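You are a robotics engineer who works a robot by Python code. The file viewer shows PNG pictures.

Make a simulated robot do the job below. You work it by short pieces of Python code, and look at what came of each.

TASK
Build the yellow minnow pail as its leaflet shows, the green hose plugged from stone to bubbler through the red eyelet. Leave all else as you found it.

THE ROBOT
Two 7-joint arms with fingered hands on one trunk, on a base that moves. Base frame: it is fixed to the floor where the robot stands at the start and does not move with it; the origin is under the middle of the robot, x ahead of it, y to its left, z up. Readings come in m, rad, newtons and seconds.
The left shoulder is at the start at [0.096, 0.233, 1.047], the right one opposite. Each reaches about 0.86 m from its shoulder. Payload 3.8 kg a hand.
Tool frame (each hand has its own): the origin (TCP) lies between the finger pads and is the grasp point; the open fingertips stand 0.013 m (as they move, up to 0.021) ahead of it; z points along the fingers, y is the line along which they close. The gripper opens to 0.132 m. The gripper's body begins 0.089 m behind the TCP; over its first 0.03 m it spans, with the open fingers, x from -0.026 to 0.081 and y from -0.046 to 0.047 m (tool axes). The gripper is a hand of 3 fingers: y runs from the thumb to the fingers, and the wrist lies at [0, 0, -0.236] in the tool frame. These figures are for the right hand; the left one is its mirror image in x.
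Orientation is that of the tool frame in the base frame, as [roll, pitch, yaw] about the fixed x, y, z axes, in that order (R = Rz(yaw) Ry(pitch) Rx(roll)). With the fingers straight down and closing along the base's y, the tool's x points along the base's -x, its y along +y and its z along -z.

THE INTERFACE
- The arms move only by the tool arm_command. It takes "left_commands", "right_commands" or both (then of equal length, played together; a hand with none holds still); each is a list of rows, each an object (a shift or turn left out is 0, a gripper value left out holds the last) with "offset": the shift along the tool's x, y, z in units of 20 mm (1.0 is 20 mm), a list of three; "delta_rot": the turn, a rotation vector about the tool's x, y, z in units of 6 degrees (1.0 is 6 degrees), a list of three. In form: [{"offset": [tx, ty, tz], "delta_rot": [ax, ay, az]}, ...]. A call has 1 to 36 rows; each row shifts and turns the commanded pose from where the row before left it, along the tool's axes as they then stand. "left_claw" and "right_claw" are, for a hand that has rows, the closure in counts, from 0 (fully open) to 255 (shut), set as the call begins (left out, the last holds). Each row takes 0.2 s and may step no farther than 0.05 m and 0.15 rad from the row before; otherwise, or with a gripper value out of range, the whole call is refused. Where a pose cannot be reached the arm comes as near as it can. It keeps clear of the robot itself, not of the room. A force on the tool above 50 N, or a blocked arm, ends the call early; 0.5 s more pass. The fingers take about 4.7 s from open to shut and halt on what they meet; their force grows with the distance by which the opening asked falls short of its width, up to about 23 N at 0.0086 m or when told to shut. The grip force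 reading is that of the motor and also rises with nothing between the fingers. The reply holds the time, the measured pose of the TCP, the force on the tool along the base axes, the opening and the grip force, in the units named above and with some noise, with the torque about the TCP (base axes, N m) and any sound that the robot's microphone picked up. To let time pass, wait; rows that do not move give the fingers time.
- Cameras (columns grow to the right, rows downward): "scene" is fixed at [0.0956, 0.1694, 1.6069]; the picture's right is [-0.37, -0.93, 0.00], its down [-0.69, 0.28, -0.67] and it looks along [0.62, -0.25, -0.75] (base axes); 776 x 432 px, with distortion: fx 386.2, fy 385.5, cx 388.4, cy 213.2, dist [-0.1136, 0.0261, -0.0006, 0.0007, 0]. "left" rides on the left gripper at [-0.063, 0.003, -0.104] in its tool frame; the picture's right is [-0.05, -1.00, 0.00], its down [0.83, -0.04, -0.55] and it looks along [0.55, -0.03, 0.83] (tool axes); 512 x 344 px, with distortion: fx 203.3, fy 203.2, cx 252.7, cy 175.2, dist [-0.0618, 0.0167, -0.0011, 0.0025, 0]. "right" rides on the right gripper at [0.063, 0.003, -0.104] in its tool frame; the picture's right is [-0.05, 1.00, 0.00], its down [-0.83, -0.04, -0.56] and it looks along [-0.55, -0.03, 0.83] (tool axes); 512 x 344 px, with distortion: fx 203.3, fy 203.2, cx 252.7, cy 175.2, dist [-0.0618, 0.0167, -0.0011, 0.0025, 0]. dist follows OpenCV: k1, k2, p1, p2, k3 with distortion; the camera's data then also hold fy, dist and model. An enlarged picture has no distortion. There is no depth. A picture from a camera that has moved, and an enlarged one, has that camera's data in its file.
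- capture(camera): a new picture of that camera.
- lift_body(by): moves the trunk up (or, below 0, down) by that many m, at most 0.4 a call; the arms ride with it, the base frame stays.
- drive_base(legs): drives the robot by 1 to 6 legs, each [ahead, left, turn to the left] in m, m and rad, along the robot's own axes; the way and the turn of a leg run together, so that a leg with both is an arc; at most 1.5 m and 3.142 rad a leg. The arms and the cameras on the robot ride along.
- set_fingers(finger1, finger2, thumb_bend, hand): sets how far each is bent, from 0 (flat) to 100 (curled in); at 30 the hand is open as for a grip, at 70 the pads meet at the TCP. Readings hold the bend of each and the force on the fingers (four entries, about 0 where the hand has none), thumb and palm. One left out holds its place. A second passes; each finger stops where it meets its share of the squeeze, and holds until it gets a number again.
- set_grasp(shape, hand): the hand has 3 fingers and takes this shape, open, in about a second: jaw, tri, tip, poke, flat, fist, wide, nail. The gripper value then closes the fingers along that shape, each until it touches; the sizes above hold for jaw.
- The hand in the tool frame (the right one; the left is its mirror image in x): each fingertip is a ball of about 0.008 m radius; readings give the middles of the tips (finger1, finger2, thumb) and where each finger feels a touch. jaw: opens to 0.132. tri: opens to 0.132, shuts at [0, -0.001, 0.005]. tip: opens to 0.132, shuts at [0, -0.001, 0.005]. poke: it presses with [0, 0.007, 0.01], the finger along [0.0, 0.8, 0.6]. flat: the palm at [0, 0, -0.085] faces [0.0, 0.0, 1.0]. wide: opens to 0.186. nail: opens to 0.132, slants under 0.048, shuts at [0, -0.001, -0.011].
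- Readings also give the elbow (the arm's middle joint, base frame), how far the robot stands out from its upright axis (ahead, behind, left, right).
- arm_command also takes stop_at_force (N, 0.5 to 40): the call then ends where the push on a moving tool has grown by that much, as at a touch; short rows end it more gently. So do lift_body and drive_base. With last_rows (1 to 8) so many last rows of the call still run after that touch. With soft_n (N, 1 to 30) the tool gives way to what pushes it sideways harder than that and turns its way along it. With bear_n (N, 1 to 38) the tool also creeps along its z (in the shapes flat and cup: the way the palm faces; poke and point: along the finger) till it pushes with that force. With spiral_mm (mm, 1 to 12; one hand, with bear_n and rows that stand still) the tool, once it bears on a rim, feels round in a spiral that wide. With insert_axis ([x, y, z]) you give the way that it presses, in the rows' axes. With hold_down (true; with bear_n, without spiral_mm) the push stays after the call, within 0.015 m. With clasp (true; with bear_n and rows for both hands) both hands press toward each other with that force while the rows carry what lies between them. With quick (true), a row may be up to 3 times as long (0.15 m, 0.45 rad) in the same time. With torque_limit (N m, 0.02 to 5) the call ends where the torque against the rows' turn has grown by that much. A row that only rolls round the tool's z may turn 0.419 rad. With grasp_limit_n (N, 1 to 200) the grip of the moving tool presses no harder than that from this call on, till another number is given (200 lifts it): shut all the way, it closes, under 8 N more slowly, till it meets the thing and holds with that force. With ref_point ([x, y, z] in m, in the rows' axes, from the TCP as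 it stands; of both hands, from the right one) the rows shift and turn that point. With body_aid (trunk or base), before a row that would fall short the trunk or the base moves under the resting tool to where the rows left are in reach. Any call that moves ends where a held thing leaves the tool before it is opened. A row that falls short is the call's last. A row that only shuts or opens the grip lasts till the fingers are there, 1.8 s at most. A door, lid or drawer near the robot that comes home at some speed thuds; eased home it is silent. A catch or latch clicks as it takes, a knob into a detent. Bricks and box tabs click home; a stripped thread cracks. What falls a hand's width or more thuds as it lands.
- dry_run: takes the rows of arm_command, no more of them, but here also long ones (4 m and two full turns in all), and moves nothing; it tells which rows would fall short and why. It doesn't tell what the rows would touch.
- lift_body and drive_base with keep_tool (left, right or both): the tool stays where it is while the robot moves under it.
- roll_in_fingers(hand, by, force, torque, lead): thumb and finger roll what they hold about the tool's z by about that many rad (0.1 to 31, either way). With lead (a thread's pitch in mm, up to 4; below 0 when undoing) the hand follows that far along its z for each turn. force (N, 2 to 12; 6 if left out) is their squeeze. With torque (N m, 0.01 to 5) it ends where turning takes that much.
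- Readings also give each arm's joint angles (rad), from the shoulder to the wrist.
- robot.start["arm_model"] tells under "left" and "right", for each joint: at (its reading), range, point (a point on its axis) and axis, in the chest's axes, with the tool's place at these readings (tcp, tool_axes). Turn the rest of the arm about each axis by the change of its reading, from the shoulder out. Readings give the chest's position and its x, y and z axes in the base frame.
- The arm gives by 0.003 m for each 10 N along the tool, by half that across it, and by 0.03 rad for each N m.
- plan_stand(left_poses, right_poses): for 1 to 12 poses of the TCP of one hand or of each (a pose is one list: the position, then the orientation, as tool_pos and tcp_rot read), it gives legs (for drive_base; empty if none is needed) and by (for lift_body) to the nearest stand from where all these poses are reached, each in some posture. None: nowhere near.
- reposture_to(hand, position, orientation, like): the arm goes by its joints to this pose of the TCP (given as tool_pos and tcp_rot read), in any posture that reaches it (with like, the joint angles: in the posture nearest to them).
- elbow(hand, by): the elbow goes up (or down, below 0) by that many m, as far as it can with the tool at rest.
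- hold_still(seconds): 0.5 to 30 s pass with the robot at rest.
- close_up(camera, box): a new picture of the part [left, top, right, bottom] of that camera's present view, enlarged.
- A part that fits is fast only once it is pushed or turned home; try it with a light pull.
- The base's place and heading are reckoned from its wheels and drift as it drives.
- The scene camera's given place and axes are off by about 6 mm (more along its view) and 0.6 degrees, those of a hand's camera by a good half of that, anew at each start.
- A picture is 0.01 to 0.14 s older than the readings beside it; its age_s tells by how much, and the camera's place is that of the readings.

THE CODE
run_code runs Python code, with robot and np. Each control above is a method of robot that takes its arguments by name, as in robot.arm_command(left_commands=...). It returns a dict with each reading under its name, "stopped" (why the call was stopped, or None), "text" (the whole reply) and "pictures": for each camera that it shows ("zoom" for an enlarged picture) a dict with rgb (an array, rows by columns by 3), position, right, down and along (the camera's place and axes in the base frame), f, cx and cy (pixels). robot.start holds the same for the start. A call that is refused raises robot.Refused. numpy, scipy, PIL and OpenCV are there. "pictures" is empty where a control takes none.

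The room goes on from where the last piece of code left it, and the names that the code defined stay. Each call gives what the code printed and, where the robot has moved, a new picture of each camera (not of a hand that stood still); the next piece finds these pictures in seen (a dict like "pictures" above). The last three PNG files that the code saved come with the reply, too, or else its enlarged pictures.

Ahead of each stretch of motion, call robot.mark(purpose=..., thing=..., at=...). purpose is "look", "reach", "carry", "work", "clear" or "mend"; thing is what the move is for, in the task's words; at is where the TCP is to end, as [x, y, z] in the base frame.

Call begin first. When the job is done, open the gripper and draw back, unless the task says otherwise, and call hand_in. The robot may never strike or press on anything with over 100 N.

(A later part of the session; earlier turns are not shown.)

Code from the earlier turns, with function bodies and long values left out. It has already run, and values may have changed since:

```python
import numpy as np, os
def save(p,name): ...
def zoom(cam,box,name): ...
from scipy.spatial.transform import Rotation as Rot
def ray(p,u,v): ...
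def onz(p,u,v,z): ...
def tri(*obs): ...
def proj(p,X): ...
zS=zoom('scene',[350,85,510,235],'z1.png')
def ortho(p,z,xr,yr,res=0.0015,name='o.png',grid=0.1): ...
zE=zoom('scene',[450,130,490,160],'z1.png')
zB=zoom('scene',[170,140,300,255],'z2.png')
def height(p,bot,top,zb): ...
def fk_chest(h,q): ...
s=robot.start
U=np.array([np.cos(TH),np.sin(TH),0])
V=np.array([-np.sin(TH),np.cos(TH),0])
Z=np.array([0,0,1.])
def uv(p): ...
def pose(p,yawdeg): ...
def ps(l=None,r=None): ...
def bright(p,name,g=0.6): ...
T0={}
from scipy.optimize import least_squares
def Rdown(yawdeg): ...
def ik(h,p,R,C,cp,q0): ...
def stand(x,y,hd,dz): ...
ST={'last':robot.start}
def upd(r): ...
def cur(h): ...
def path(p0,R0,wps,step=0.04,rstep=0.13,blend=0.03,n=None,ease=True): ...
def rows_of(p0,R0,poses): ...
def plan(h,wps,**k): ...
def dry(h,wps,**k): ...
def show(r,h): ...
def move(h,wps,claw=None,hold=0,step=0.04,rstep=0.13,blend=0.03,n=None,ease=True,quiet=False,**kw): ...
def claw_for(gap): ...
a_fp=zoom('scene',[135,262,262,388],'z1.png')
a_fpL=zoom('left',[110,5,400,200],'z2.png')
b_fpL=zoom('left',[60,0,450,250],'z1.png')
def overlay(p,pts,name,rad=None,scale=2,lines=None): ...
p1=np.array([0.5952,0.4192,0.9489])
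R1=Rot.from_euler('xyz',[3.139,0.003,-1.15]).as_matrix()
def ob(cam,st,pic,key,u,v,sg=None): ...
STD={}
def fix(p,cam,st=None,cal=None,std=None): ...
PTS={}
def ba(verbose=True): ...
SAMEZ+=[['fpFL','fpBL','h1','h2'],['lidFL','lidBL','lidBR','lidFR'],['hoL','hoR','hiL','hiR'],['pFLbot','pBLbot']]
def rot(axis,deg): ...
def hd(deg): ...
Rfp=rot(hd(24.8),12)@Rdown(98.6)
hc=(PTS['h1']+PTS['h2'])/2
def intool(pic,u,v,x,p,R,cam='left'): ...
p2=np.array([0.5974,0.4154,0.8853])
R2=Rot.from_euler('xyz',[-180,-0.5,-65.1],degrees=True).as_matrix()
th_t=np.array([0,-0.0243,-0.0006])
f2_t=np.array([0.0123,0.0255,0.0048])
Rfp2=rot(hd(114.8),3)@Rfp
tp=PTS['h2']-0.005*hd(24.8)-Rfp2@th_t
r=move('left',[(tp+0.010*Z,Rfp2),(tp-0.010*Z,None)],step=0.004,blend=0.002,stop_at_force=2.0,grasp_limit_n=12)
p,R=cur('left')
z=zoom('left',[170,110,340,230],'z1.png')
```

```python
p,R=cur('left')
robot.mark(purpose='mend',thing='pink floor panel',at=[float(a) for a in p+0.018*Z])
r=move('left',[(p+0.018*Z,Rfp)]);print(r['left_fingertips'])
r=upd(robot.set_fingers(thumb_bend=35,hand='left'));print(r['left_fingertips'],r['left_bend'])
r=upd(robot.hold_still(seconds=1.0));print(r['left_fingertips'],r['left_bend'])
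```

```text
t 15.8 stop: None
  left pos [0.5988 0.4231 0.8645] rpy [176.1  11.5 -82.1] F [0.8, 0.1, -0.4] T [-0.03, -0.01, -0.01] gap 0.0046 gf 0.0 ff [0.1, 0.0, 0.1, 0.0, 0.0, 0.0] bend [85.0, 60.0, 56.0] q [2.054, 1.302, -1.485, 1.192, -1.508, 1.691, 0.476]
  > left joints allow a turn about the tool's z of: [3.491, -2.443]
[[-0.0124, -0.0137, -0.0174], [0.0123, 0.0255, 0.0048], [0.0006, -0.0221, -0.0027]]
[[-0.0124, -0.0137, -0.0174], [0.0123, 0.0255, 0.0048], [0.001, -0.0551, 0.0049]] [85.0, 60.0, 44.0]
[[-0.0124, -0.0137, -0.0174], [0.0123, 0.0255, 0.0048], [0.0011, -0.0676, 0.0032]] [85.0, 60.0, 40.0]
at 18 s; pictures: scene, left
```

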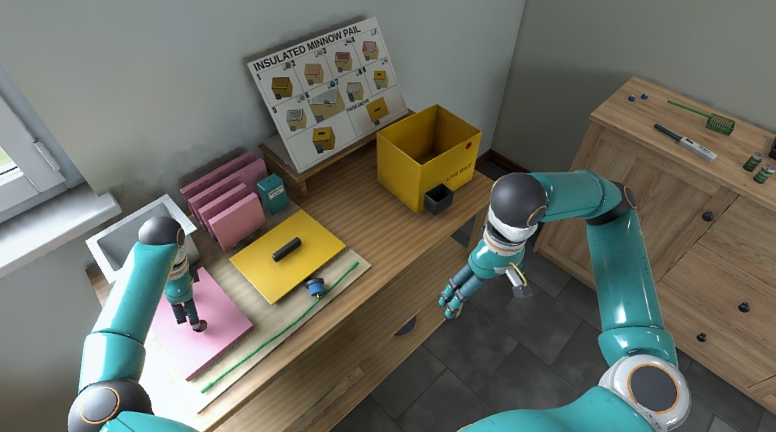

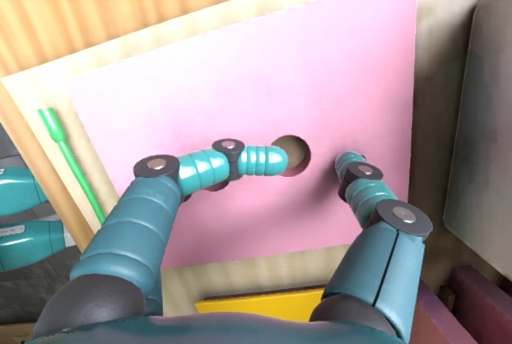

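```python
r=upd(robot.set_fingers(thumb_bend=56,hand='left'));print(r['left_fingertips'],r['left_bend'])
r=upd(robot.hold_still(seconds=0.8));print(r['left_fingertips'],r['left_bend'])
z=zoom('left',[130,110,400,280],'z1.png')
```

```text
[[-0.0124, -0.0137, -0.0174], [0.0123, 0.0255, 0.0048], [-0.0002, -0.0292, 0.0052]] [85.0, 60.0, 59.0]
[[-0.0124, -0.0137, -0.0174], [0.0123, 0.0255, 0.0048], [0.0, -0.0323, 0.004]] [85.0, 60.0, 56.0]
at 20 s; pictures: scene, left, z1.png
```

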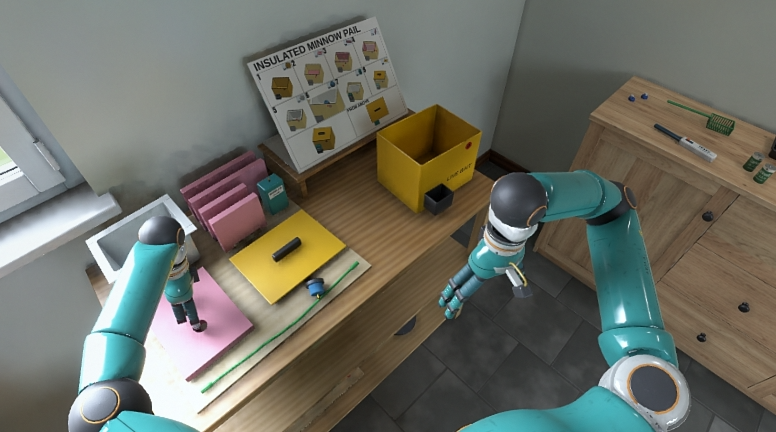

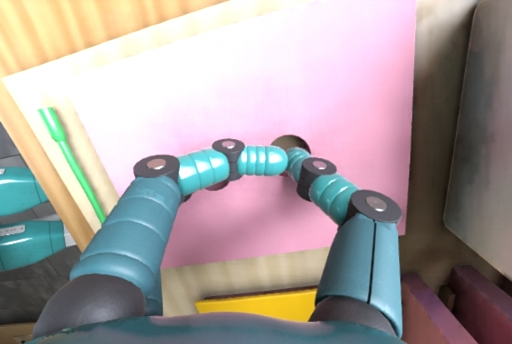

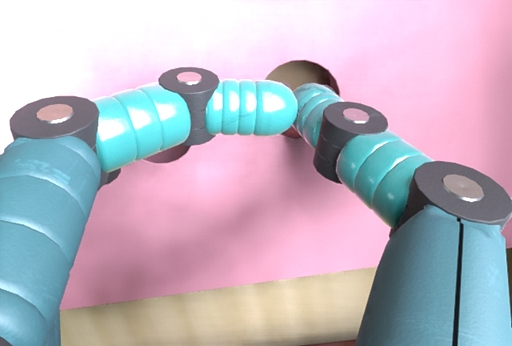

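```python
robot.mark(purpose='reach',thing='pink floor panel',at=[0.594,0.42,0.842])
r=upd(robot.set_fingers(finger2=64.5,hand='left'));print(r['left_fingertips'],r['left_bend'])
f2_t=np.array(r['left_fingertips'][1]);th_t=np.array(r['left_fingertips'][2])
mid_t=(f2_t+th_t)/2
tp=hc+0.0015*hd(24.8)-Rfp@mid_t
r=move('left',[(tp+0.011*Z,Rfp),(tp-0.009*Z,None)],step=0.004,blend=0.002,stop_at_force=2.0)
print(tp,r['left_fingertips'])
p,R=cur('left');print([p+R@np.array(t) for t in r['left_fingertips']])
z=zoom('left',[170,110,340,230],'z1.png');z2=zoom('scene',[160,290,230,345],'z2.png')
```

```text
[[-0.0124, -0.0137, -0.0174], [0.0126, 0.0182, 0.0048], [0.0, -0.0323, 0.004]] [85.0, 64.0, 56.0]
t 23.1 stop: stopped in row 8 (left hand): the force on the tool changed by as much as was asked; the commanded pose now lies on the row's line, as far along as the tool got
  left pos [0.5955 0.4219 0.8463] rpy [176.9  11.6 -81.6] F [0.7, -0.4, -0.2] T [0.02, 0.0, 0.01] gap 0.0146 gf 0.1 ff [0.1, 0.1, 0.1, 0.1, 0.3, 0.1] bend [85.0, 64.0, 56.0] q [2.019, 1.318, -1.485, 1.241, -1.517, 1.648, 0.517]
  > left_touch: [-, -, [0.0049, -0.0347, 0.014]]
  > left joints allow a turn about the tool's z of: [3.491, -2.443]
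  > stopped in row 8 (left hand): the force on the tool changed by as much as was asked; the commanded pose now lies on the row's line, as far along as the tool got
[0.5952 0.4218 0.8498] [[-0.0124, -0.0137, -0.0174], [0.0126, 0.0182, 0.0048], [0.0, -0.0315, 0.0038]]
[array([0.6087, 0.4327, 0.8651]), array([0.5789, 0.4078, 0.84  ]), array([0.6263, 0.4275, 0.8409])]
at 23 s; pictures: scene, left, z1.png, z2.png
```

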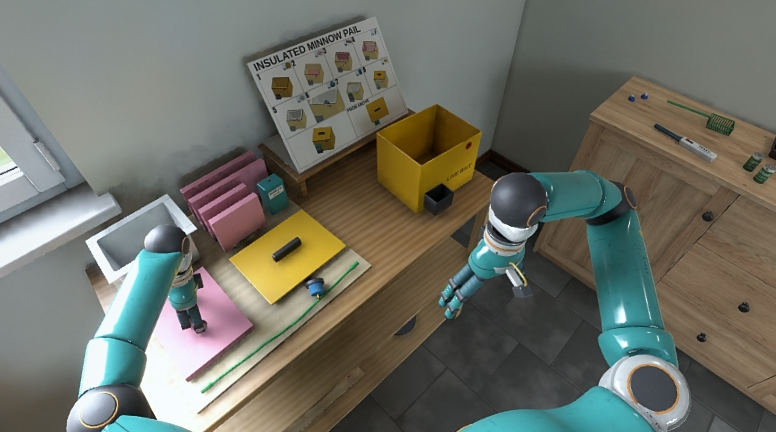

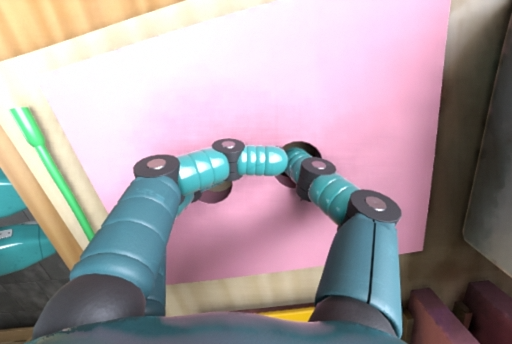

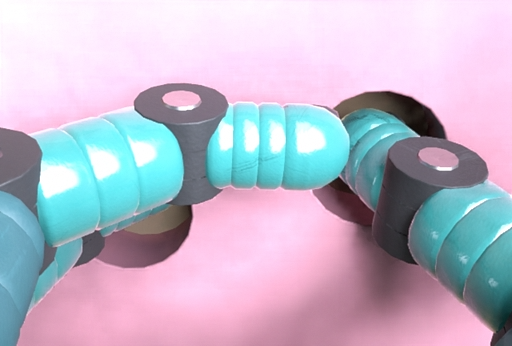

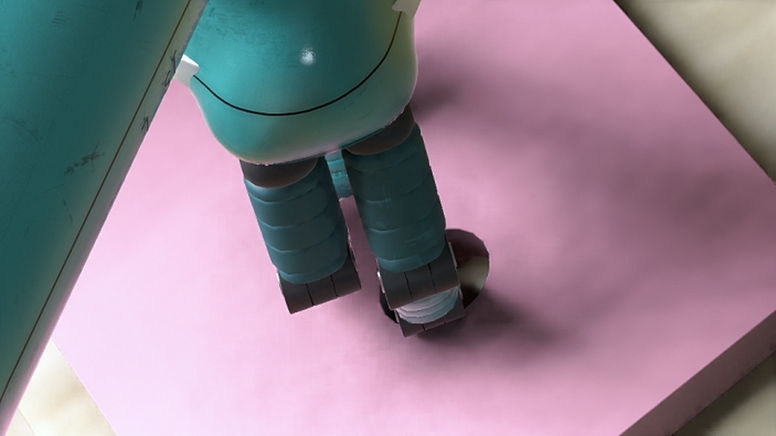

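```python
print('touch',p+R@np.array([0.0049,-0.0347,0.014]))
r=upd(robot.set_fingers(finger2=72,thumb_bend=59,hand='left'));print(r['left_fingertips']);show(r,'left')
```

```text
touch [0.6293 0.4252 0.8298]
[[-0.0124, -0.0137, -0.0174], [0.012, 0.0113, 0.0053], [-0.0003, -0.0285, 0.0024]]
t 24.4 stop: None
  left pos [0.5954 0.4221 0.8462] rpy [176.8  11.6 -81.5] F [0.6, -0.1, 0.5] T [0.05, -0.01, 0.02] gap 0.0118 gf 1.1 ff [0.1, 1.6, 0.1, 0.0, 1.5, 0.1] bend [85.0, 68.0, 58.0] q [2.019, 1.318, -1.487, 1.239, -1.517, 1.648, 0.517]
  > left_touch: [-, [0.0102, 0.004, 0.0058], [0.0016, -0.0199, 0.0035]]
at 24 s; pictures: scene
```

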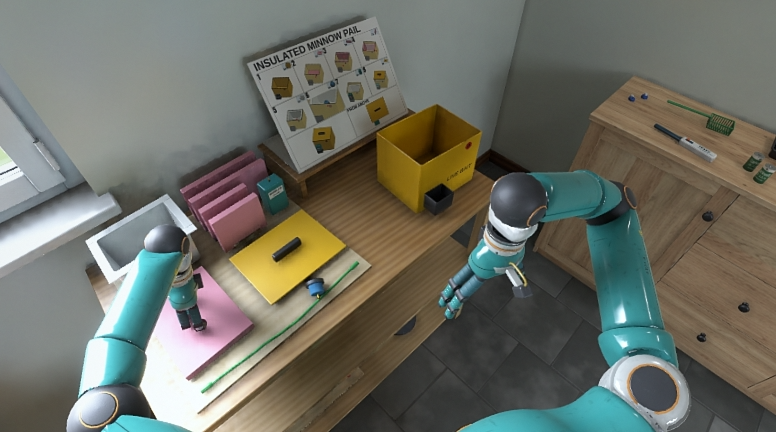

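```python
r=upd(robot.set_fingers(finger2=77,thumb_bend=68,hand='left'));print(r['left_fingertips']);show(r,'left')
z=zoom('left',[0,0,512,344],'z1.png')
```

```text
[[-0.0124, -0.0137, -0.0174], [0.012, 0.0101, 0.0037], [-0.0001, -0.0269, 0.0062]]
t 25.2 stop: None
  left pos [0.5958 0.4204 0.8465] rpy [177.   11.6 -81.6] F [0.0, 0.1, 3.2] T [0.05, -0.1, -0.03] gap 0.014 gf 5.4 ff [0.0, 4.5, 0.0, 0.1, 7.3, 0.0] bend [85.0, 69.0, 61.0] q [2.021, 1.319, -1.485, 1.244, -1.518, 1.648, 0.518]
  > left_touch: [-, [0.0093, 0.0035, 0.0052], [0.0034, -0.0239, 0.01]]
at 25 s; pictures: scene, z1.png
```

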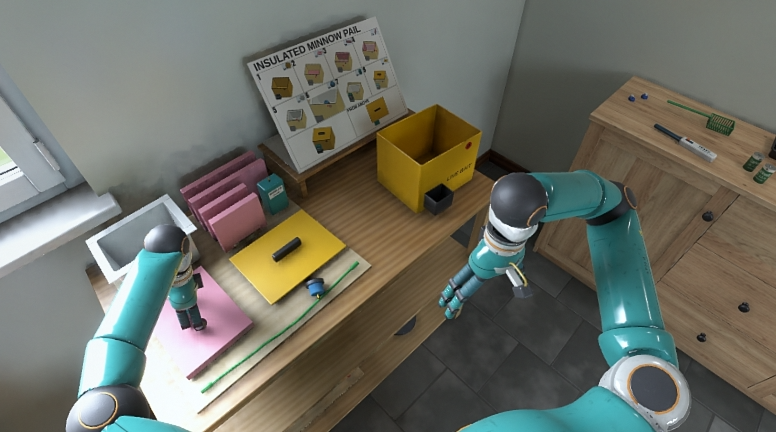

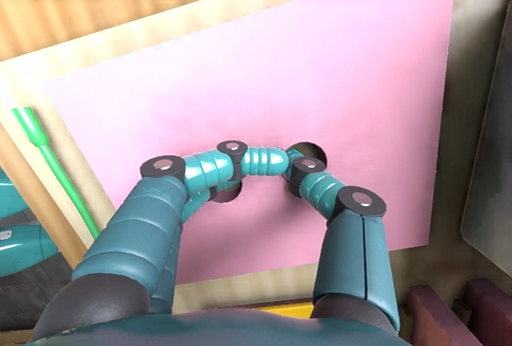

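```python
robot.mark(purpose='carry',thing='pink floor panel',at=[0.83,-0.25,0.84])
pg,Rg=cur('left');g_fp=z
r=move('left',[(pg+0.05*Z,Rg)],step=0.012);print(r['left_fingertips'])
z=zoom('left',[0,0,512,344],'z1.png')
```

```text
t 26.8 stop: None
  left pos [0.5967 0.4228 0.8944] rpy [176.9  11.6 -81.5] F [0.2, -0.3, -0.3] T [0.01, 0.02, 0.02] gap 0.0144 gf 4.3 ff [0.1, 4.2, 0.1, 0.1, 3.5, 0.1] bend [85.0, 70.0, 61.0] q [2.1, 1.318, -1.459, 1.197, -1.515, 1.754, 0.483]
  > left_touch: [-, [0.01, 0.004, 0.0059], [0.0018, -0.021, 0.0059]]
  > left joints allow a turn about the tool's z of: [3.491, -2.443]
[[-0.0124, -0.0137, -0.0174], [0.0119, 0.0086, 0.0042], [-0.0004, -0.0283, 0.0056]]
at 27 s; pictures: scene, left, z1.png
```

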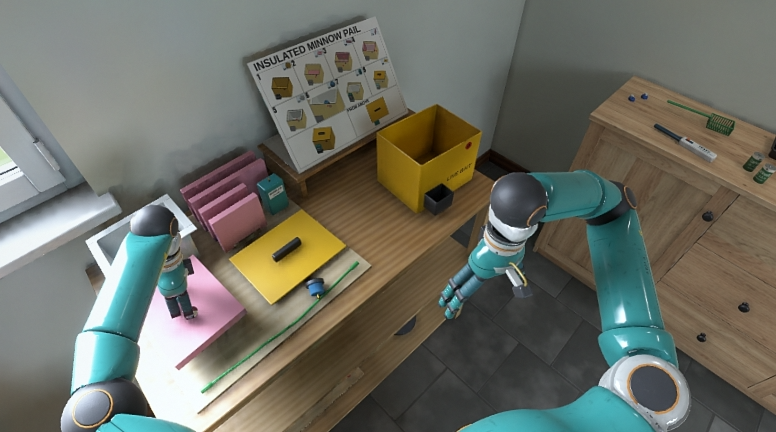

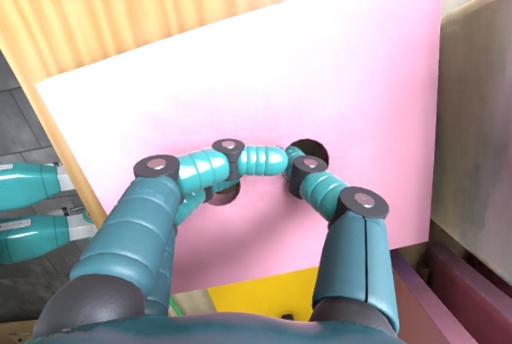

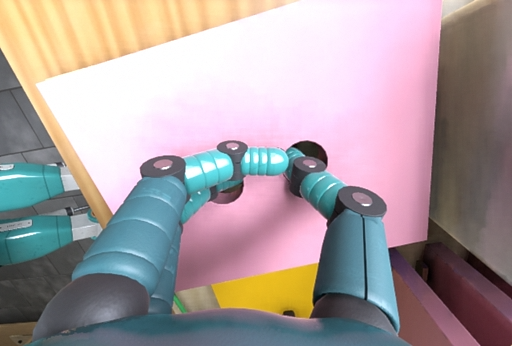

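```python
h_fpL=z;p_h,R_h=cur('left')
h_fpS=zoom('scene',[135,250,262,376],'z1.png')
```

```text
at 27 s; pictures: z1.png
```

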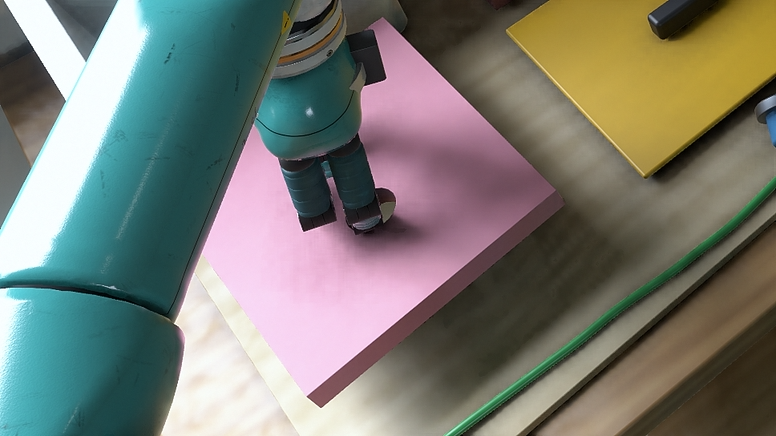

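```python
def fitpose(pobs,lobs,p0,R0,prior=None,verbose=True):
    # pobs:(pic,model pt,u,v) ; lobs:(pic,A,B,u,v)
    pr=[(ray(o[0],o[2],o[3]),np.array(o[1],float)) for o in pobs]
    lr=[(ray(o[0],o[3],o[4]),np.array(o[1],float),np.array(o[2],float)) for o in lobs]
    def f(x):
        p=p0+x[:3];R=Rot.from_rotvec(x[3:]).as_matrix()@R0;out=[]
        for (o,d),m in pr: out+=list(np.cross(p+R@m-o,d))
        for (o,d),A,B in lr:
            n=np.cross(d,R@(B-A));out.append((p+R@A-o)@n/np.linalg.norm(n))
        if prior: out+=list(prior(p,R))
        return np.array(out)
    r=least_squares(f,np.zeros(6),x_scale=0.01)
    if verbose:print('res mm',(r.fun*1000).round(1))
    return p0+r.x[:3],Rot.from_rotvec(r.x[3:]).as_matrix()@R0
def eul(R): return Rot.from_matrix(R).as_euler('xyz',degrees=True).round(2)
Sx=fix(a_fp,'scene');q=np.array([onz(Sx,*a,0.845) for a in [(344,396),(190,168),(416,18),(583,205)]]);print([np.linalg.norm(q[i]-q[i-1]) for i in range(4)])
a,b=0.1088,0.0833
Sx=fix(h_fpS,'scene');Lx=fix(h_fpL,'left')
pp,Rp=fitpose([(Sx,[-a,b,0],307,395),(Sx,[-a,-b,0],557,191),(Sx,[a,-b,0],382,17),(Lx,[-a,b,0],37,83),(Lx,[a,-b,0],428,240)],[(Lx,[a,b,0],[a,-b,0],442,2),(Lx,[-a,b,0],[a,b,0],287,2),(Lx,[-a,-b,0],[a,-b,0],200,286)],p_h,rot(Z,24.8))
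print(pp,eul(Rp));fp_t=(R_h.T@(pp-p_h),R_h.T@Rp);print(fp_t[0])
ps0=np.array(s['left_tool_pos']);Rs0=Rot.from_euler('xyz',s['left_tcp_rot']).as_matrix()
def toolpic(pic,p,R):
    q=dict(pic);q.update(position=R.T@(pic['position']-p),right=R.T@pic['right'],down=R.T@pic['down'],along=R.T@pic['along']);return q
ta=toolpic(fix(T0['hose'],'scene'),ps0,Rs0);tb=toolpic(Sx,p_h,R_h)
print(tri((ta,693,127),(tb,375,47)),tri((ta,703,185),(tb,386,79)))
```

```text
[np.float64(0.16649731113109414), np.float64(0.2171468505993658), np.float64(0.166129823975667), np.float64(0.2178344652820985)]
res mm [-0.4 -0.8 -0.5 -0.5 -0.  -0.3  0.1  0.6  0.3  0.5 -0.4 -0.5 -0.5 -0.3 -0.4 -0.4  1.1 -0.1]
[0.6063 0.4182 0.8952] [-0.8   2.99 26.58]
[ 0.0056 -0.0087 -0.0024]
(array([ 0.0398,  0.0057, -0.1304]), [0.0, 0.0]) (array([ 0.0415,  0.0061, -0.1017]), [0.0007, 0.0007])
at 27 s; pictures: none, as the robot has not moved
```

```python
def tool_for(obj_t,p,R):
    Rt=R@obj_t[1].T;return np.array(p)-Rt@obj_t[0],Rt
r=upd(robot.lift_body(by=0.1));show(r,'both');print(r['chest position'],r['chest axes'],r['stands out'])
w=tool_for(fp_t,[0.42,0.27,1.02],rot(Z,-58))
d=dry('left',[w],rstep=0.1)
```

```text
t 28.6 stop: None
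  left pos [0.5972 0.422  0.9932] rpy [176.9  11.7 -81.5] F [-1.0, -0.5, 1.1] T [-0.03, 0.03, -0.02] gap 0.0144 gf 4.0 ff [0.1, 4.1, 0.1, 0.0, 3.5, 0.1] bend [85.0, 70.0, 61.0] q [1.77, 1.115, -1.229, 0.977, -1.67, 1.808, 0.386]
  right pos [ 0.3531 -0.1214  1.1122] rpy [-179.9   -0.2 -180. ] F [-0.1, -0.5, -0.3] T [0.0, 0.03, -0.02] gap 0.1319 gf 0.0 ff [0.1, 0.0, 0.0, 0.0, 0.0, 0.1] bend [30.0, 30.0, 30.0] q [1.841, 0.977, -0.716, 2.066, 2.011, -2.012, 0.065]
  > left_touch: [-, [0.0095, 0.0037, 0.0051], [0.0021, -0.0209, 0.0066]]
[0.0177, 0.0008, 1.141] [[0.9507, 0.0, -0.3102], [0.0, 1.0, -0.0002], [0.3102, 0.0002, 0.9507]] [0.666, 0.28, 0.488, 0.46]
every row is in reach
left fingertips at the last pose, as now bent (base frame): [[0.433, 0.269, 1.04], [0.409, 0.286, 1.014], [0.43, 0.254, 1.015]]
at 29 s; pictures: scene, right, left
```

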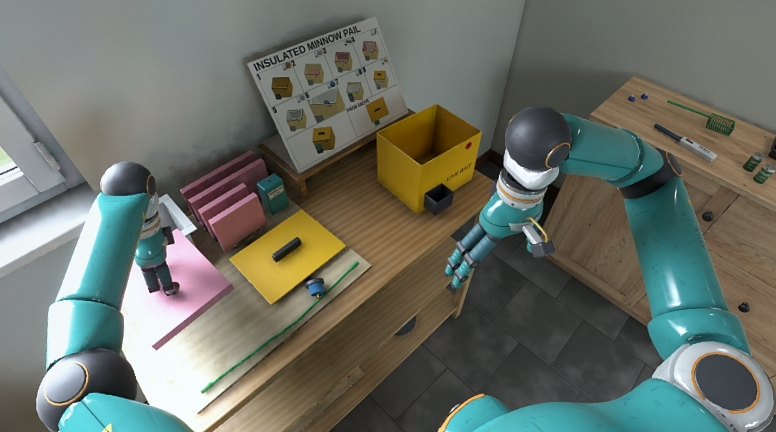

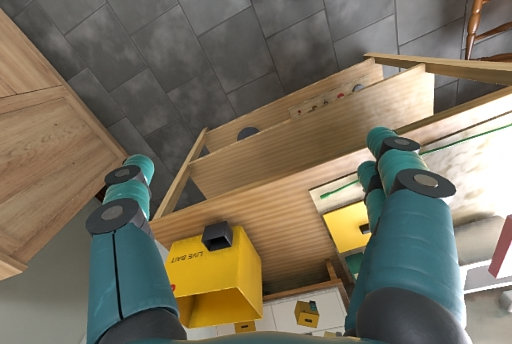

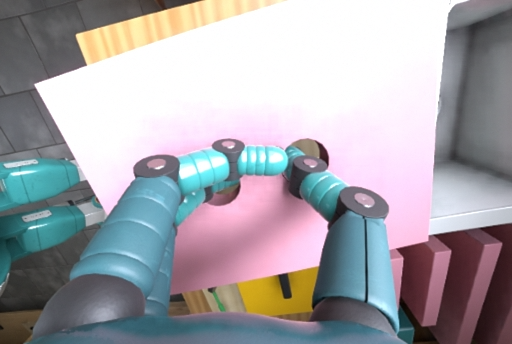

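```python
R2p=zoom('right',[150,212,330,335],'z1.png');R2l=zoom('right',[295,170,420,260],'z2.png');L3=zoom('left',[340,205,512,344],'z3.png')
L=ST['last'];C1=np.array(L['chest axes']).T;cp1=np.array(L['chest position'])
def stand1(x,y,h):
    Rz=rot(Z,h);return Rz@C1,Rz@cp1+[x,y,0]
LP3=[('l2',[0.952,0.298,0.925],114),('l2up',[0.952,0.298,1.06],114),('back',[0.90,-0.228,1.11],107),('rt',[0.86,-0.347,1.11],17),('lt',[0.80,-0.153,1.11],17),('liner',[0.795,0.492,0.91],114),('linerup',[0.795,0.492,1.04],114)]
for v in(-0.22,-0.26,-0.29):
  for h_ in(-40,-33,-25,-18):
    b=0.225*U+v*V;Cc,cc=stand1(b[0],b[1],h_);o=[]
    for n,p,y in LP3:
        q,e=ik('left',p,Rdown(y),Cc,cc,np.array(L['left_joint angles']));o.append((e,q[3],q[1]))
    o=np.array(o);print(v,h_,b[:2],'err',o[:,0].max().round(4),LP3[o[:,0].argmax()][0],'min elbow',o[:,1].min().round(2),LP3[o[:,1].argmin()][0],'j2',o[:,2].max().round(2))
Lx=fix(seen['left'],'left');print('knee',onz(Lx,80,168,0.45),onz(Lx,104,208,0.45))
```

```text
-0.22 -40 [ 0.2954 -0.1084] err 0.0001 linerup min elbow 1.08 linerup j2 2.55
-0.22 -33 [ 0.2954 -0.1084] err 0.0 l2 min elbow 0.87 rt j2 2.48
-0.22 -25 [ 0.2954 -0.1084] err 0.0 rt min elbow 0.42 rt j2 2.27
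-0.22 -18 [ 0.2954 -0.1084] err 0.019 rt min elbow 0.19 rt j2 2.09
-0.26 -40 [ 0.3118 -0.1449] err 0.0001 liner min elbow 0.89 linerup j2 2.55
-0.26 -33 [ 0.3118 -0.1449] err 0.0001 liner min elbow 0.98 linerup j2 2.44
-0.26 -25 [ 0.3118 -0.1449] err 0.0 liner min elbow 0.91 rt j2 2.26
-0.26 -18 [ 0.3118 -0.1449] err 0.0 rt min elbow 0.58 rt j2 2.09
-0.29 -40 [ 0.3241 -0.1723] err 0.0001 liner min elbow 0.7 linerup j2 2.52
-0.29 -33 [ 0.3241 -0.1723] err 0.0 liner min elbow 0.83 linerup j2 2.42
-0.29 -25 [ 0.3241 -0.1723] err 0.0 liner min elbow 0.9 linerup j2 2.25
-0.29 -18 [ 0.3241 -0.1723] err 0.0 liner min elbow 0.89 rt j2 2.08
knee [-0.0088  0.0851  0.45  ] [ 0.0732 -0.0713  0.45  ]
at 29 s; pictures: z1.png, z2.png, z3.png
```

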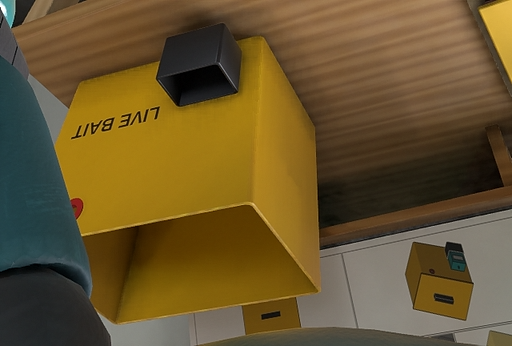

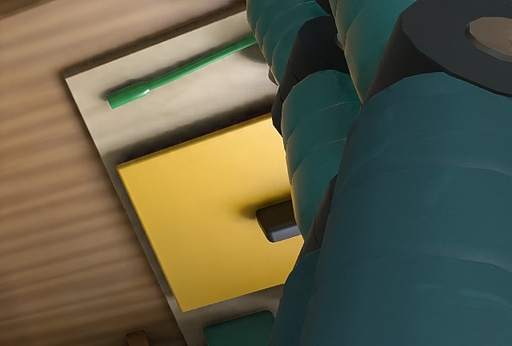

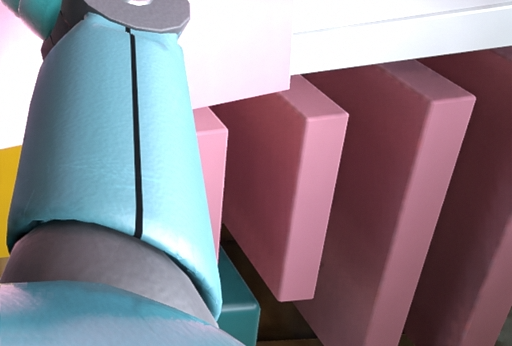

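```python
for n,a,b in [('s2FL',(263,277),(306,118)),('s2BL',(251,265),(349,114)),('s2FR',(438,176),(279,301)),('s2BR',(426,166),(313,298)),('l1FL',(224,240),(430,100)),('l1BL',(213,228),(476,97)),('s1BL',(291,305),(228,129))]:
    ob('scene',0,zB,n,*a);ob('left',0,L3,n,*b)
SAMEZ.append(['s2FL','s2BL','s2FR','s2BR','l1FL','l1BL','s1BL'])
for n,a,b in [('pFL',(359,237),(252,204)),('pBL',(234,142),(320,290)),('pBR',(405,60),(116,322))]:
    ob('scene',0,zS,n,*a);ob('right',0,R2p,n,*b)
SAMEZ.append(['pFL','pBL','pBR','pFR'])
for n,b in [('hoL',(219,63)),('hoR',(156,80)),('hiL',(238,93)),('hiR',(177,107))]: ob('right',0,R2p,n,*b)
for n,b in [('boardFR',(64,78)),('lidFR',(118,169)),('lidBR',(183,311))]: ob('right',0,R2l,n,*b)
ba()
r=move('left',[w],rstep=0.1,step=0.03)
r=upd(robot.drive_base(legs=[[0.315*np.cos(np.radians(10))+0.17*np.sin(np.radians(10)),0.315*np.sin(np.radians(10))-0.17*np.cos(np.radians(10)),np.radians(-20)]])) if False else None
```

```text
CAL {'scene': [0.0, -0.4, -1.8, 4.5, 8.7, -2.0], 'left': [4.4, 2.9, -3.6, 1.7, 5.3, 0.3], 'right': [-0.3, 0.9, -2.8, 2.6, -2.1, -1.4]} {}
boardFR [ 0.6005 -0.0003  0.8257] [ 0.5476 -0.2464] [np.float64(0.4), np.float64(0.9), np.float64(0.4)]
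fpBL [0.6651 0.5387 0.8448] [0.8274 0.2187] [np.float64(0.5), np.float64(0.8), np.float64(0.8)]
fpFL [0.4676 0.4465 0.8448] [0.6095 0.2156] [np.float64(0.3), np.float64(0.3)]
h1 [0.5756 0.4055 0.8448] [0.6912 0.1339] [np.float64(0.2), np.float64(0.9), np.float64(0.7)]
h2 [0.627  0.4292 0.8447] [0.7478 0.1345] [np.float64(0.7), np.float64(1.0)]
hiL [ 0.7237 -0.1971  0.8869] [ 0.5793 -0.4764] [np.float64(0.2), np.float64(1.1), np.float64(1.4)]
hiR [ 0.7421 -0.2585  0.887 ] [ 0.5709 -0.54  ] [np.float64(0.7), np.float64(1.4), np.float64(0.9)]
hoL [ 0.6808 -0.2106  0.8869] [ 0.5347 -0.4712] [np.float64(0.3), np.float64(1.0), np.float64(1.7)]
hoR [ 0.6992 -0.2717  0.887 ] [ 0.5264 -0.5344] [np.float64(0.7), np.float64(1.7), np.float64(1.8)]
l1BL [0.8741 0.3789 0.9411] [ 0.9526 -0.0127] [np.float64(0.4), np.float64(0.7)]
l1FL [0.8589 0.3726 0.9411] [ 0.9362 -0.0122] [np.float64(0.2), np.float64(0.3)]
lidBL [0.7378 0.3239 0.8408] [ 0.8057 -0.0071] [np.float64(0.2), np.float64(0.9), np.float64(1.2)]
lidBR [0.8338 0.115  0.8409] [ 0.8077 -0.2369] [np.float64(0.4), np.float64(0.4), np.float64(1.0)]
lidFL [0.5755 0.2487 0.8409] [ 0.6269 -0.0091] [np.float64(0.3), np.float64(0.3), np.float64(0.4)]
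lidFR [0.6699 0.0403 0.8409] [ 0.6275 -0.2378] [np.float64(0.1), np.float64(0.1), np.float64(0.5)]
pBL [ 0.8838 -0.1251  0.9944] [ 0.7548 -0.4764] [np.float64(0.3), np.float64(1.3)]
pBLbot [ 0.8809 -0.1252  0.8195] [ 0.7522 -0.4753] [np.float64(0.4), np.float64(1.1)]
pBR [ 0.9493 -0.3371  0.9944] [ 0.7277 -0.6967] [np.float64(0.3), np.float64(1.3)]
pFL [ 0.7201 -0.1755  0.9945] [ 0.5849 -0.4553] [np.float64(0.4), np.float64(1.0)]
pFLbot [ 0.7202 -0.1774  0.8195] [ 0.5842 -0.457 ] [np.float64(0.4), np.float64(0.9)]
s1BL [0.7847 0.3371 0.9411] [ 0.8539 -0.0142] [np.float64(0.2), np.float64(0.2)]
s2BL [0.8298 0.3579 0.9411] [ 0.9036 -0.0137] [np.float64(0.2), np.float64(0.3)]
s2BR [0.8825 0.2412 0.9411] [ 0.9039 -0.1417] [np.float64(0.4), np.float64(0.5)]
s2FL [0.815  0.3512 0.9411] [ 0.8873 -0.0137] [np.float64(0.6), np.float64(0.6)]
s2FR [0.8683 0.2346 0.9411] [ 0.8882 -0.1419] [np.float64(0.4), np.float64(0.6)]
stnip [0.5515 0.1451 0.8391] [ 0.5625 -0.0938] [np.float64(0.4), np.float64(0.8)]
fixed [np.float64(0.8), np.float64(0.5), np.float64(0.8), np.float64(1.2), np.float64(1.0), np.float64(1.6)]
t 32.2 stop: None
  left pos [0.4207 0.2802 1.0203] rpy [ 179.6   13.3 -165.5] F [-0.3, 0.1, -0.4] T [0.01, -0.01, 0.01] gap 0.0144 gf 3.9 ff [0.1, 4.0, 0.0, 0.0, 3.5, 0.1] bend [85.0, 70.0, 61.0] q [1.686, 1.578, -1.035, 2.239, -1.477, 1.583, -0.232]
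  > left_touch: [-, [0.0102, 0.0044, 0.004], [0.0024, -0.0209, 0.0062]]
  > left joints allow a turn about the tool's z of: [2.618, -3.142]
at 32 s; pictures: scene, left
```

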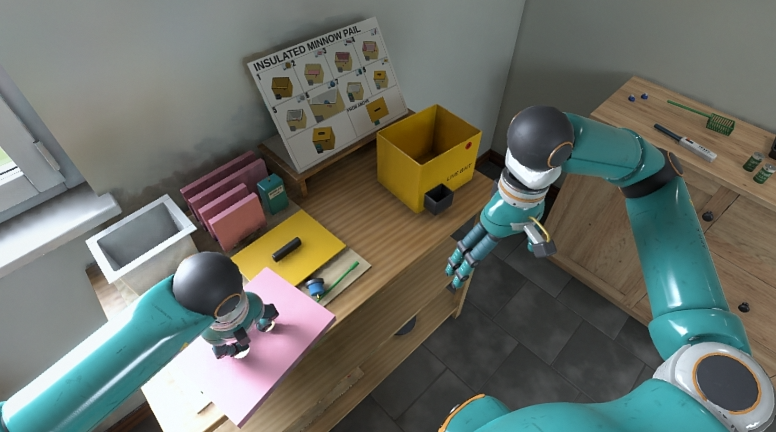

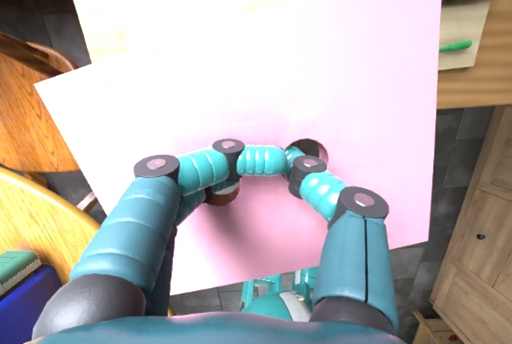

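```python
T0['liner2']=robot.close_up(camera='scene',box=[80,190,205,300])['pictures']['zoom']
T0['rack2']=robot.close_up(camera='scene',box=[170,140,300,260])['pictures']['zoom']
p,R=cur('left')
r=move('left',[(p+0.025*Z,R)],quiet=True)
r=upd(robot.drive_base(legs=[[0.341,-0.113,float(np.radians(-20))]]));show(r,'both');print(r['robot x, y, heading'],r['chest position'],r['chest axes'],r['stands out'])
print({k:v for k,v in r['pictures']['scene'].items() if k!='rgb'})
```

```text
t 35.5 stop: None
  left pos [ 0.8056 -0.0523  1.0457] rpy [179.7  13.2 174.4] F [-0.2, 0.8, -0.4] T [0.01, 0.0, 0.0] gap 0.0144 gf 3.6 ff [0.0, 4.0, 0.0, 0.1, 3.5, 0.0] bend [85.0, 70.0, 61.0] q [1.73, 1.574, -1.004, 2.206, -1.424, 1.639, -0.248]
  right pos [ 0.6003 -0.4037  1.1124] rpy [179.9  -0.1 159.8] F [-0.1, 0.4, -0.6] T [0.05, 0.02, 0.0] gap 0.1319 gf 0.1 ff [0.1, 0.0, 0.1, 0.0, 0.0, 0.0] bend [30.0, 30.0, 30.0] q [1.843, 0.979, -0.716, 2.07, 2.011, -2.011, 0.066]
  > left_touch: [-, [0.0105, 0.0038, 0.0053], [0.0012, -0.0209, 0.0062]]
[0.3125, -0.1687, -0.351] [0.3302, -0.1732, 1.1402] [[0.8926, -0.3277, -0.3095], [0.3447, 0.9387, 0.0001], [0.2905, -0.1068, 0.9509]] [0.478, 0.28, 0.58, 0.46]
Traceback (most recent call last):
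  File "code39", line 7, in <module>
    print({k:v for k,v in r['pictures']['scene'].items() if k!='rgb'})
                          ~~~~~~~~~~~~~^^^^^^^^^
KeyError: 'scene'
at 35 s; pictures: scene, right, left, 105_zoom.png, 106_zoom.png
```

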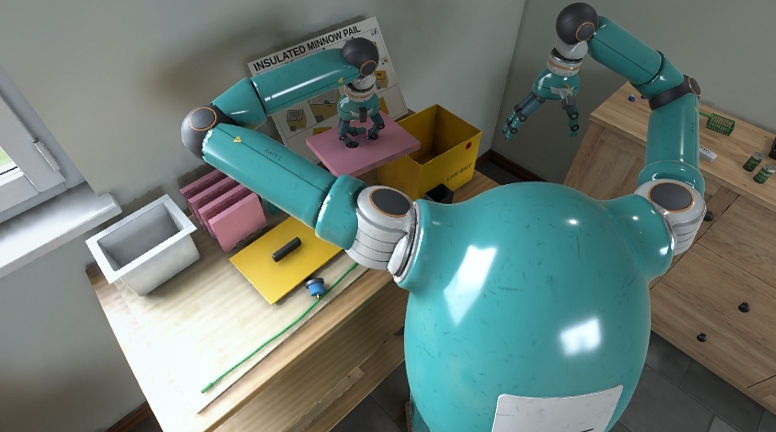

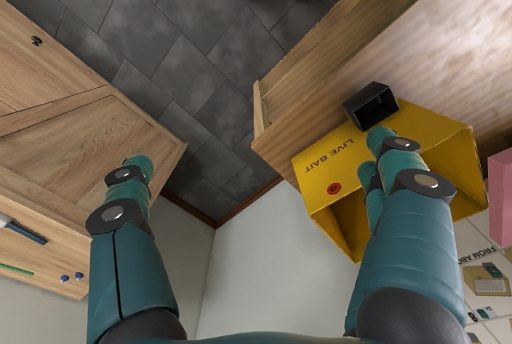

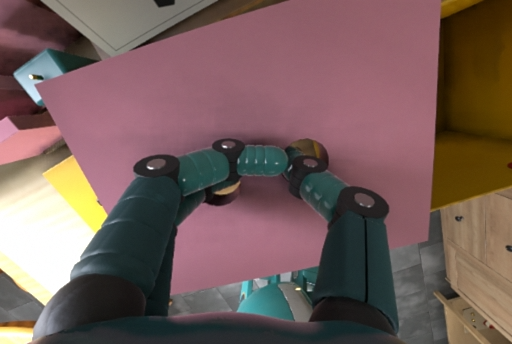

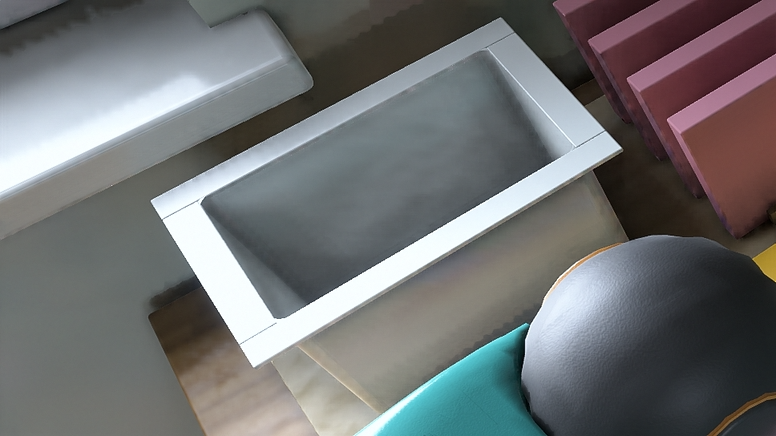

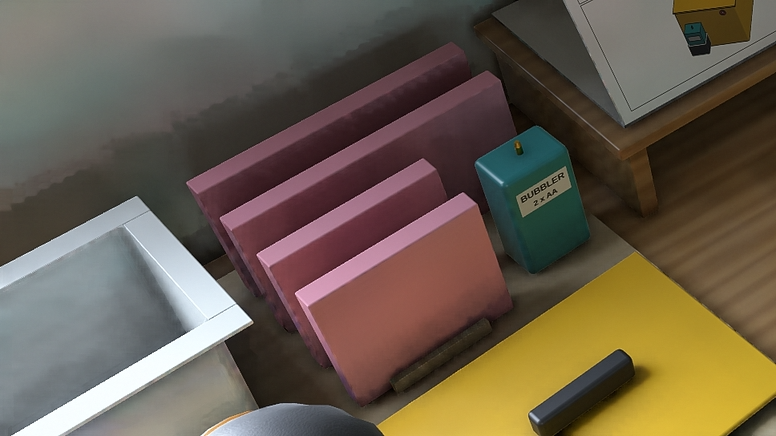

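```python
R3=zoom('right',[280,70,500,270],'z1.png');bright(R3,'z1.png',0.7)
S3=zoom('scene',[295,95,490,205],'z2.png');bright(S3,'z2.png',0.7)
L4=zoom('left',[0,30,130,170],'z3.png')
p3,Rr3=cur('left')
```

```text
at 35 s; pictures: z1.png, z2.png, z3.png
```

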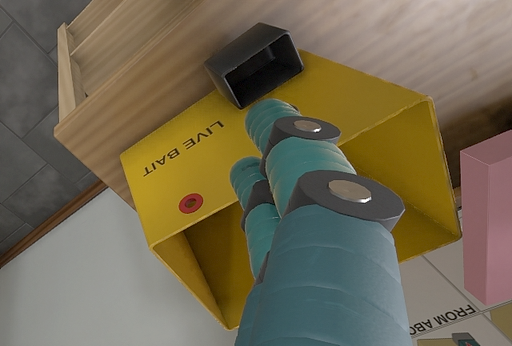

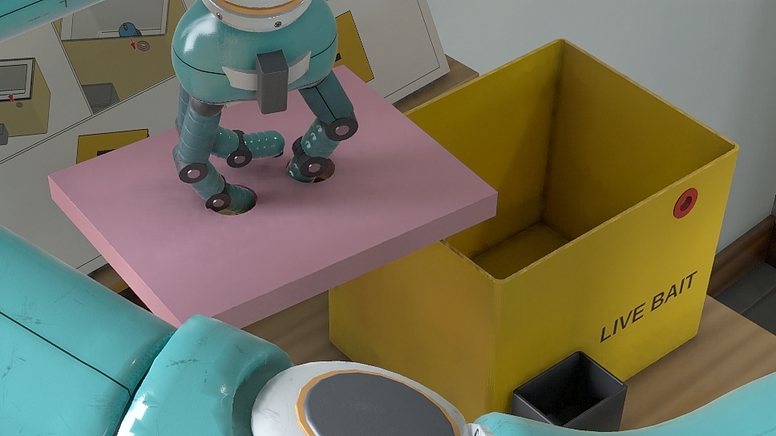

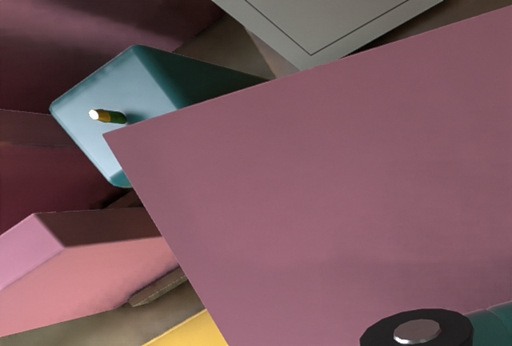

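```python
CURST=1;STD[0]=np.zeros(3)
for n,b in [('eye',(191,203)),('pFR',(150,249)),('pFL',(430,97)),('pBL',(461,237)),('pBR',(228,330)),('hoR',(222,77)),('hoL',(289,31)),('hiL',(303,70)),('hiR',(241,109))]: ob('right',1,R3,n,*b)
ob('scene',0,zE,'eye',366,229);ob('scene',0,zS,'pFR',534,138)
for n,a,b in [('bnip',(522,149),(94,114)),('s1FR',(480,212),(63,248)),('s1BR',(467,201),(34,213))]:
    ob('scene',0,zB,n,*a);ob('left',1,L4,n,*b)
SAMEZ[4]+=['s1FR','s1BR']
L4f=seen['left']
ob('scene',0,S3,'c1',47,177);ob('left',1,L4,'c1',102,135)
ob('scene',0,S3,'c2',498,192);ob('left',1,L4f,'c2',430,240);ob('right',1,R3,'c2',491,166)
ob('scene',0,S3,'c3',343,65);ob('right',1,R3,'c3',486,306)
ba()
pp=p3+Rr3@fp_t[0];Rp=Rr3@fp_t[1];a,b=0.1088,0.0833
print([pp+Rp@np.array(m) for m in([-a,b,0],[a,-b,0],[a,b,0])])
```

```text
CAL {'scene': [1.2, -1.6, -0.5, 1.9, 9.4, -1.1], 'left': [4.3, 3.1, -2.3, 1.5, 2.1, 0.8], 'right': [-0.8, 1.5, -1.7, 4.3, -2.7, -1.2]} {0: array([-0.0002,  0.0042, -0.0053])}
bnip [0.8779 0.1746 0.9368] [ 0.8723 -0.2006] [np.float64(0.0), np.float64(0.1)]
boardFR [ 0.599  -0.0004  0.8254] [ 0.5462 -0.246 ] [np.float64(0.3), np.float64(1.0), np.float64(0.9)]
c1 [0.856  0.0653 1.0445] [ 0.8075 -0.2914] [np.float64(0.2), np.float64(0.1)]
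c2 [ 0.7389 -0.1831  1.0459] [ 0.5989 -0.4699] [np.float64(0.6), np.float64(0.7), np.float64(0.5)]
c3 [ 0.9021 -0.1474  1.0435] [ 0.7624 -0.5043] [np.float64(0.2), np.float64(0.4)]
eye [ 0.7614 -0.3402  0.9741] [ 0.5551 -0.6224] [np.float64(0.0), np.float64(0.0)]
fpBL [0.6676 0.538  0.8435] [0.8295 0.217 ] [np.float64(0.7), np.float64(0.8), np.float64(1.0)]
fpFL [0.4694 0.4472 0.8436] [0.6115 0.2155] [np.float64(0.2), np.float64(0.2)]
h1 [0.5772 0.4054 0.8435] [0.6927 0.1331] [np.float64(0.2), np.float64(0.9), np.float64(0.8)]
h2 [0.6288 0.4289 0.8435] [0.7494 0.1334] [np.float64(0.8), np.float64(1.1)]
hiL [ 0.7175 -0.1964  0.8894] [ 0.574  -0.4733] [np.float64(0.2), np.float64(1.9), np.float64(1.3), np.float64(0.4)]
hiR [ 0.7351 -0.2569  0.8895] [ 0.5652 -0.5356] [np.float64(0.4), np.float64(1.5), np.float64(1.3), np.float64(0.6)]
hoL [ 0.6748 -0.209   0.8895] [ 0.5298 -0.4673] [np.float64(0.5), np.float64(1.6), np.float64(1.2), np.float64(1.0)]
hoR [ 0.6931 -0.27    0.8894] [ 0.5215 -0.5304] [np.float64(0.8), np.float64(1.8), np.float64(1.9), np.float64(0.7)]
l1BL [0.8764 0.3768 0.9386] [ 0.9539 -0.0155] [np.float64(0.4), np.float64(0.6)]
l1FL [0.8612 0.3706 0.9386] [ 0.9375 -0.015 ] [np.float64(0.3), np.float64(0.4)]
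lidBL [0.7387 0.3226 0.8398] [ 0.806  -0.0085] [np.float64(0.4), np.float64(0.8), np.float64(1.4)]
lidBR [0.8329 0.1132 0.8398] [ 0.8061 -0.2382] [np.float64(0.1), np.float64(0.3), np.float64(0.7)]
lidFL [0.576  0.2483 0.8398] [ 0.6272 -0.0096] [np.float64(0.3), np.float64(0.3), np.float64(0.4)]
lidFR [0.6688 0.0395 0.8398] [ 0.6263 -0.2381] [np.float64(0.2), np.float64(0.3), np.float64(1.3)]
pBL [ 0.8788 -0.1264  0.9942] [ 0.7498 -0.4755] [np.float64(0.8), np.float64(1.0), np.float64(1.5)]
pBLbot [ 0.8758 -0.1263  0.8204] [ 0.7471 -0.4742] [np.float64(0.4), np.float64(1.4)]
pBR [ 0.9431 -0.3381  0.9942] [ 0.7216 -0.695 ] [np.float64(0.5), np.float64(0.6), np.float64(0.9)]
pFL [ 0.7161 -0.1756  0.9943] [ 0.5812 -0.4537] [np.float64(0.5), np.float64(1.6), np.float64(0.5)]
pFLbot [ 0.7158 -0.1773  0.8205] [ 0.5802 -0.4551] [np.float64(0.4), np.float64(1.0)]
pFR [ 0.7815 -0.3887  0.9942] [ 0.5535 -0.6749] [np.float64(0.7), np.float64(0.5)]
s1BL [0.7867 0.3355 0.9386] [ 0.855  -0.0165] [np.float64(0.1), np.float64(0.2)]
s1BR [0.8391 0.2182 0.9385] [ 0.8548 -0.1449] [np.float64(0.5), np.float64(0.6)]
s1FR [0.8241 0.212  0.9386] [ 0.8386 -0.1445] [np.float64(0.4), np.float64(0.4)]
s2BL [0.832  0.3561 0.9386] [ 0.9048 -0.0163] [np.float64(0.1), np.float64(0.2)]
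s2BR [0.8838 0.2388 0.9386] [ 0.904  -0.1444] [np.float64(0.3), np.float64(0.4)]
s2FL [0.8171 0.3494 0.9386] [ 0.8885 -0.0162] [np.float64(0.7), np.float64(0.8)]
s2FR [0.8695 0.2323 0.9386] [ 0.8883 -0.1446] [np.float64(0.5), np.float64(0.7)]
stnip [0.5511 0.1449 0.8383] [ 0.5621 -0.0937] [np.float64(0.4), np.float64(0.8)]
fixed [np.float64(1.2), np.float64(0.6), np.float64(0.8), np.float64(2.3), np.float64(1.9), np.float64(1.4)]
[array([0.8578, 0.0633, 1.0462]), array([ 0.7397, -0.184 ,  1.0472]), array([ 0.9027, -0.1496,  1.0469])]
at 35 s; pictures: none, as the robot has not moved
```

```python
PC=np.mean([PTS[k] for k in('pFL','pFR','pBL','pBR')],0);PH=17.0
Sx=fix(S3,'scene',0);Lx=fix(L4f,'left');Rx=fix(R3,'right')
pp,Rp=fitpose([(Sx,[-a,b,0],47,177),(Sx,[a,-b,0],498,192),(Sx,[a,b,0],343,65),(fix(L4,'left'),[-a,b,0],102,135),(Lx,[a,-b,0],430,240),(Rx,[a,-b,0],491,166),(Rx,[a,b,0],486,306)],[(Lx,[-a,-b,0],[a,-b,0],171,294)],pp,Rp)
print(pp,eul(Rp));fp_t=(Rr3.T@(pp-p3),Rr3.T@Rp)
w=tool_for(fp_t,PC+0.022*Z,rot(Z,PH-90))
r=move('left',[(w[0]+0.02*Z,w[1]),w],step=0.03,blend=0.015)
S4=zoom('scene',[368,95,492,180],'z1.png');bright(S4,'z1.png',0.7)
R4=zoom('right',[295,110,500,275],'z2.png');bright(R4,'z2.png',0.7)
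```

```text
res mm [ 0.1 -0.3  0.2  0.1  0.5 -0.2  0.  -0.2  0.2  0.1  0.1  0.1 -0.8  0.1  0.6  0.2  0.1  0.3 -0.2  0.4  0.2  0.4]
[ 0.7976 -0.0588  1.0451] [ -0.75   0.18 -77.82]
t 37.7 stop: None
  left pos [ 0.8374 -0.248   1.0179] rpy [179.7  14.2 179. ] F [1.4, 0.2, -0.5] T [0.02, -0.01, 0.01] gap 0.0144 gf 3.6 ff [0.1, 3.9, 0.0, 0.1, 3.5, 0.0] bend [85.0, 70.0, 61.0] q [1.881, 0.908, -1.166, 1.768, -1.644, 1.712, 0.026]
  > left_touch: [-, [0.0098, 0.0037, 0.0047], [0.0022, -0.0213, 0.0061]]
  > left joints allow a turn about the tool's z of: [2.967, -2.967]
at 38 s; pictures: scene, left, z1.png, z2.png
```

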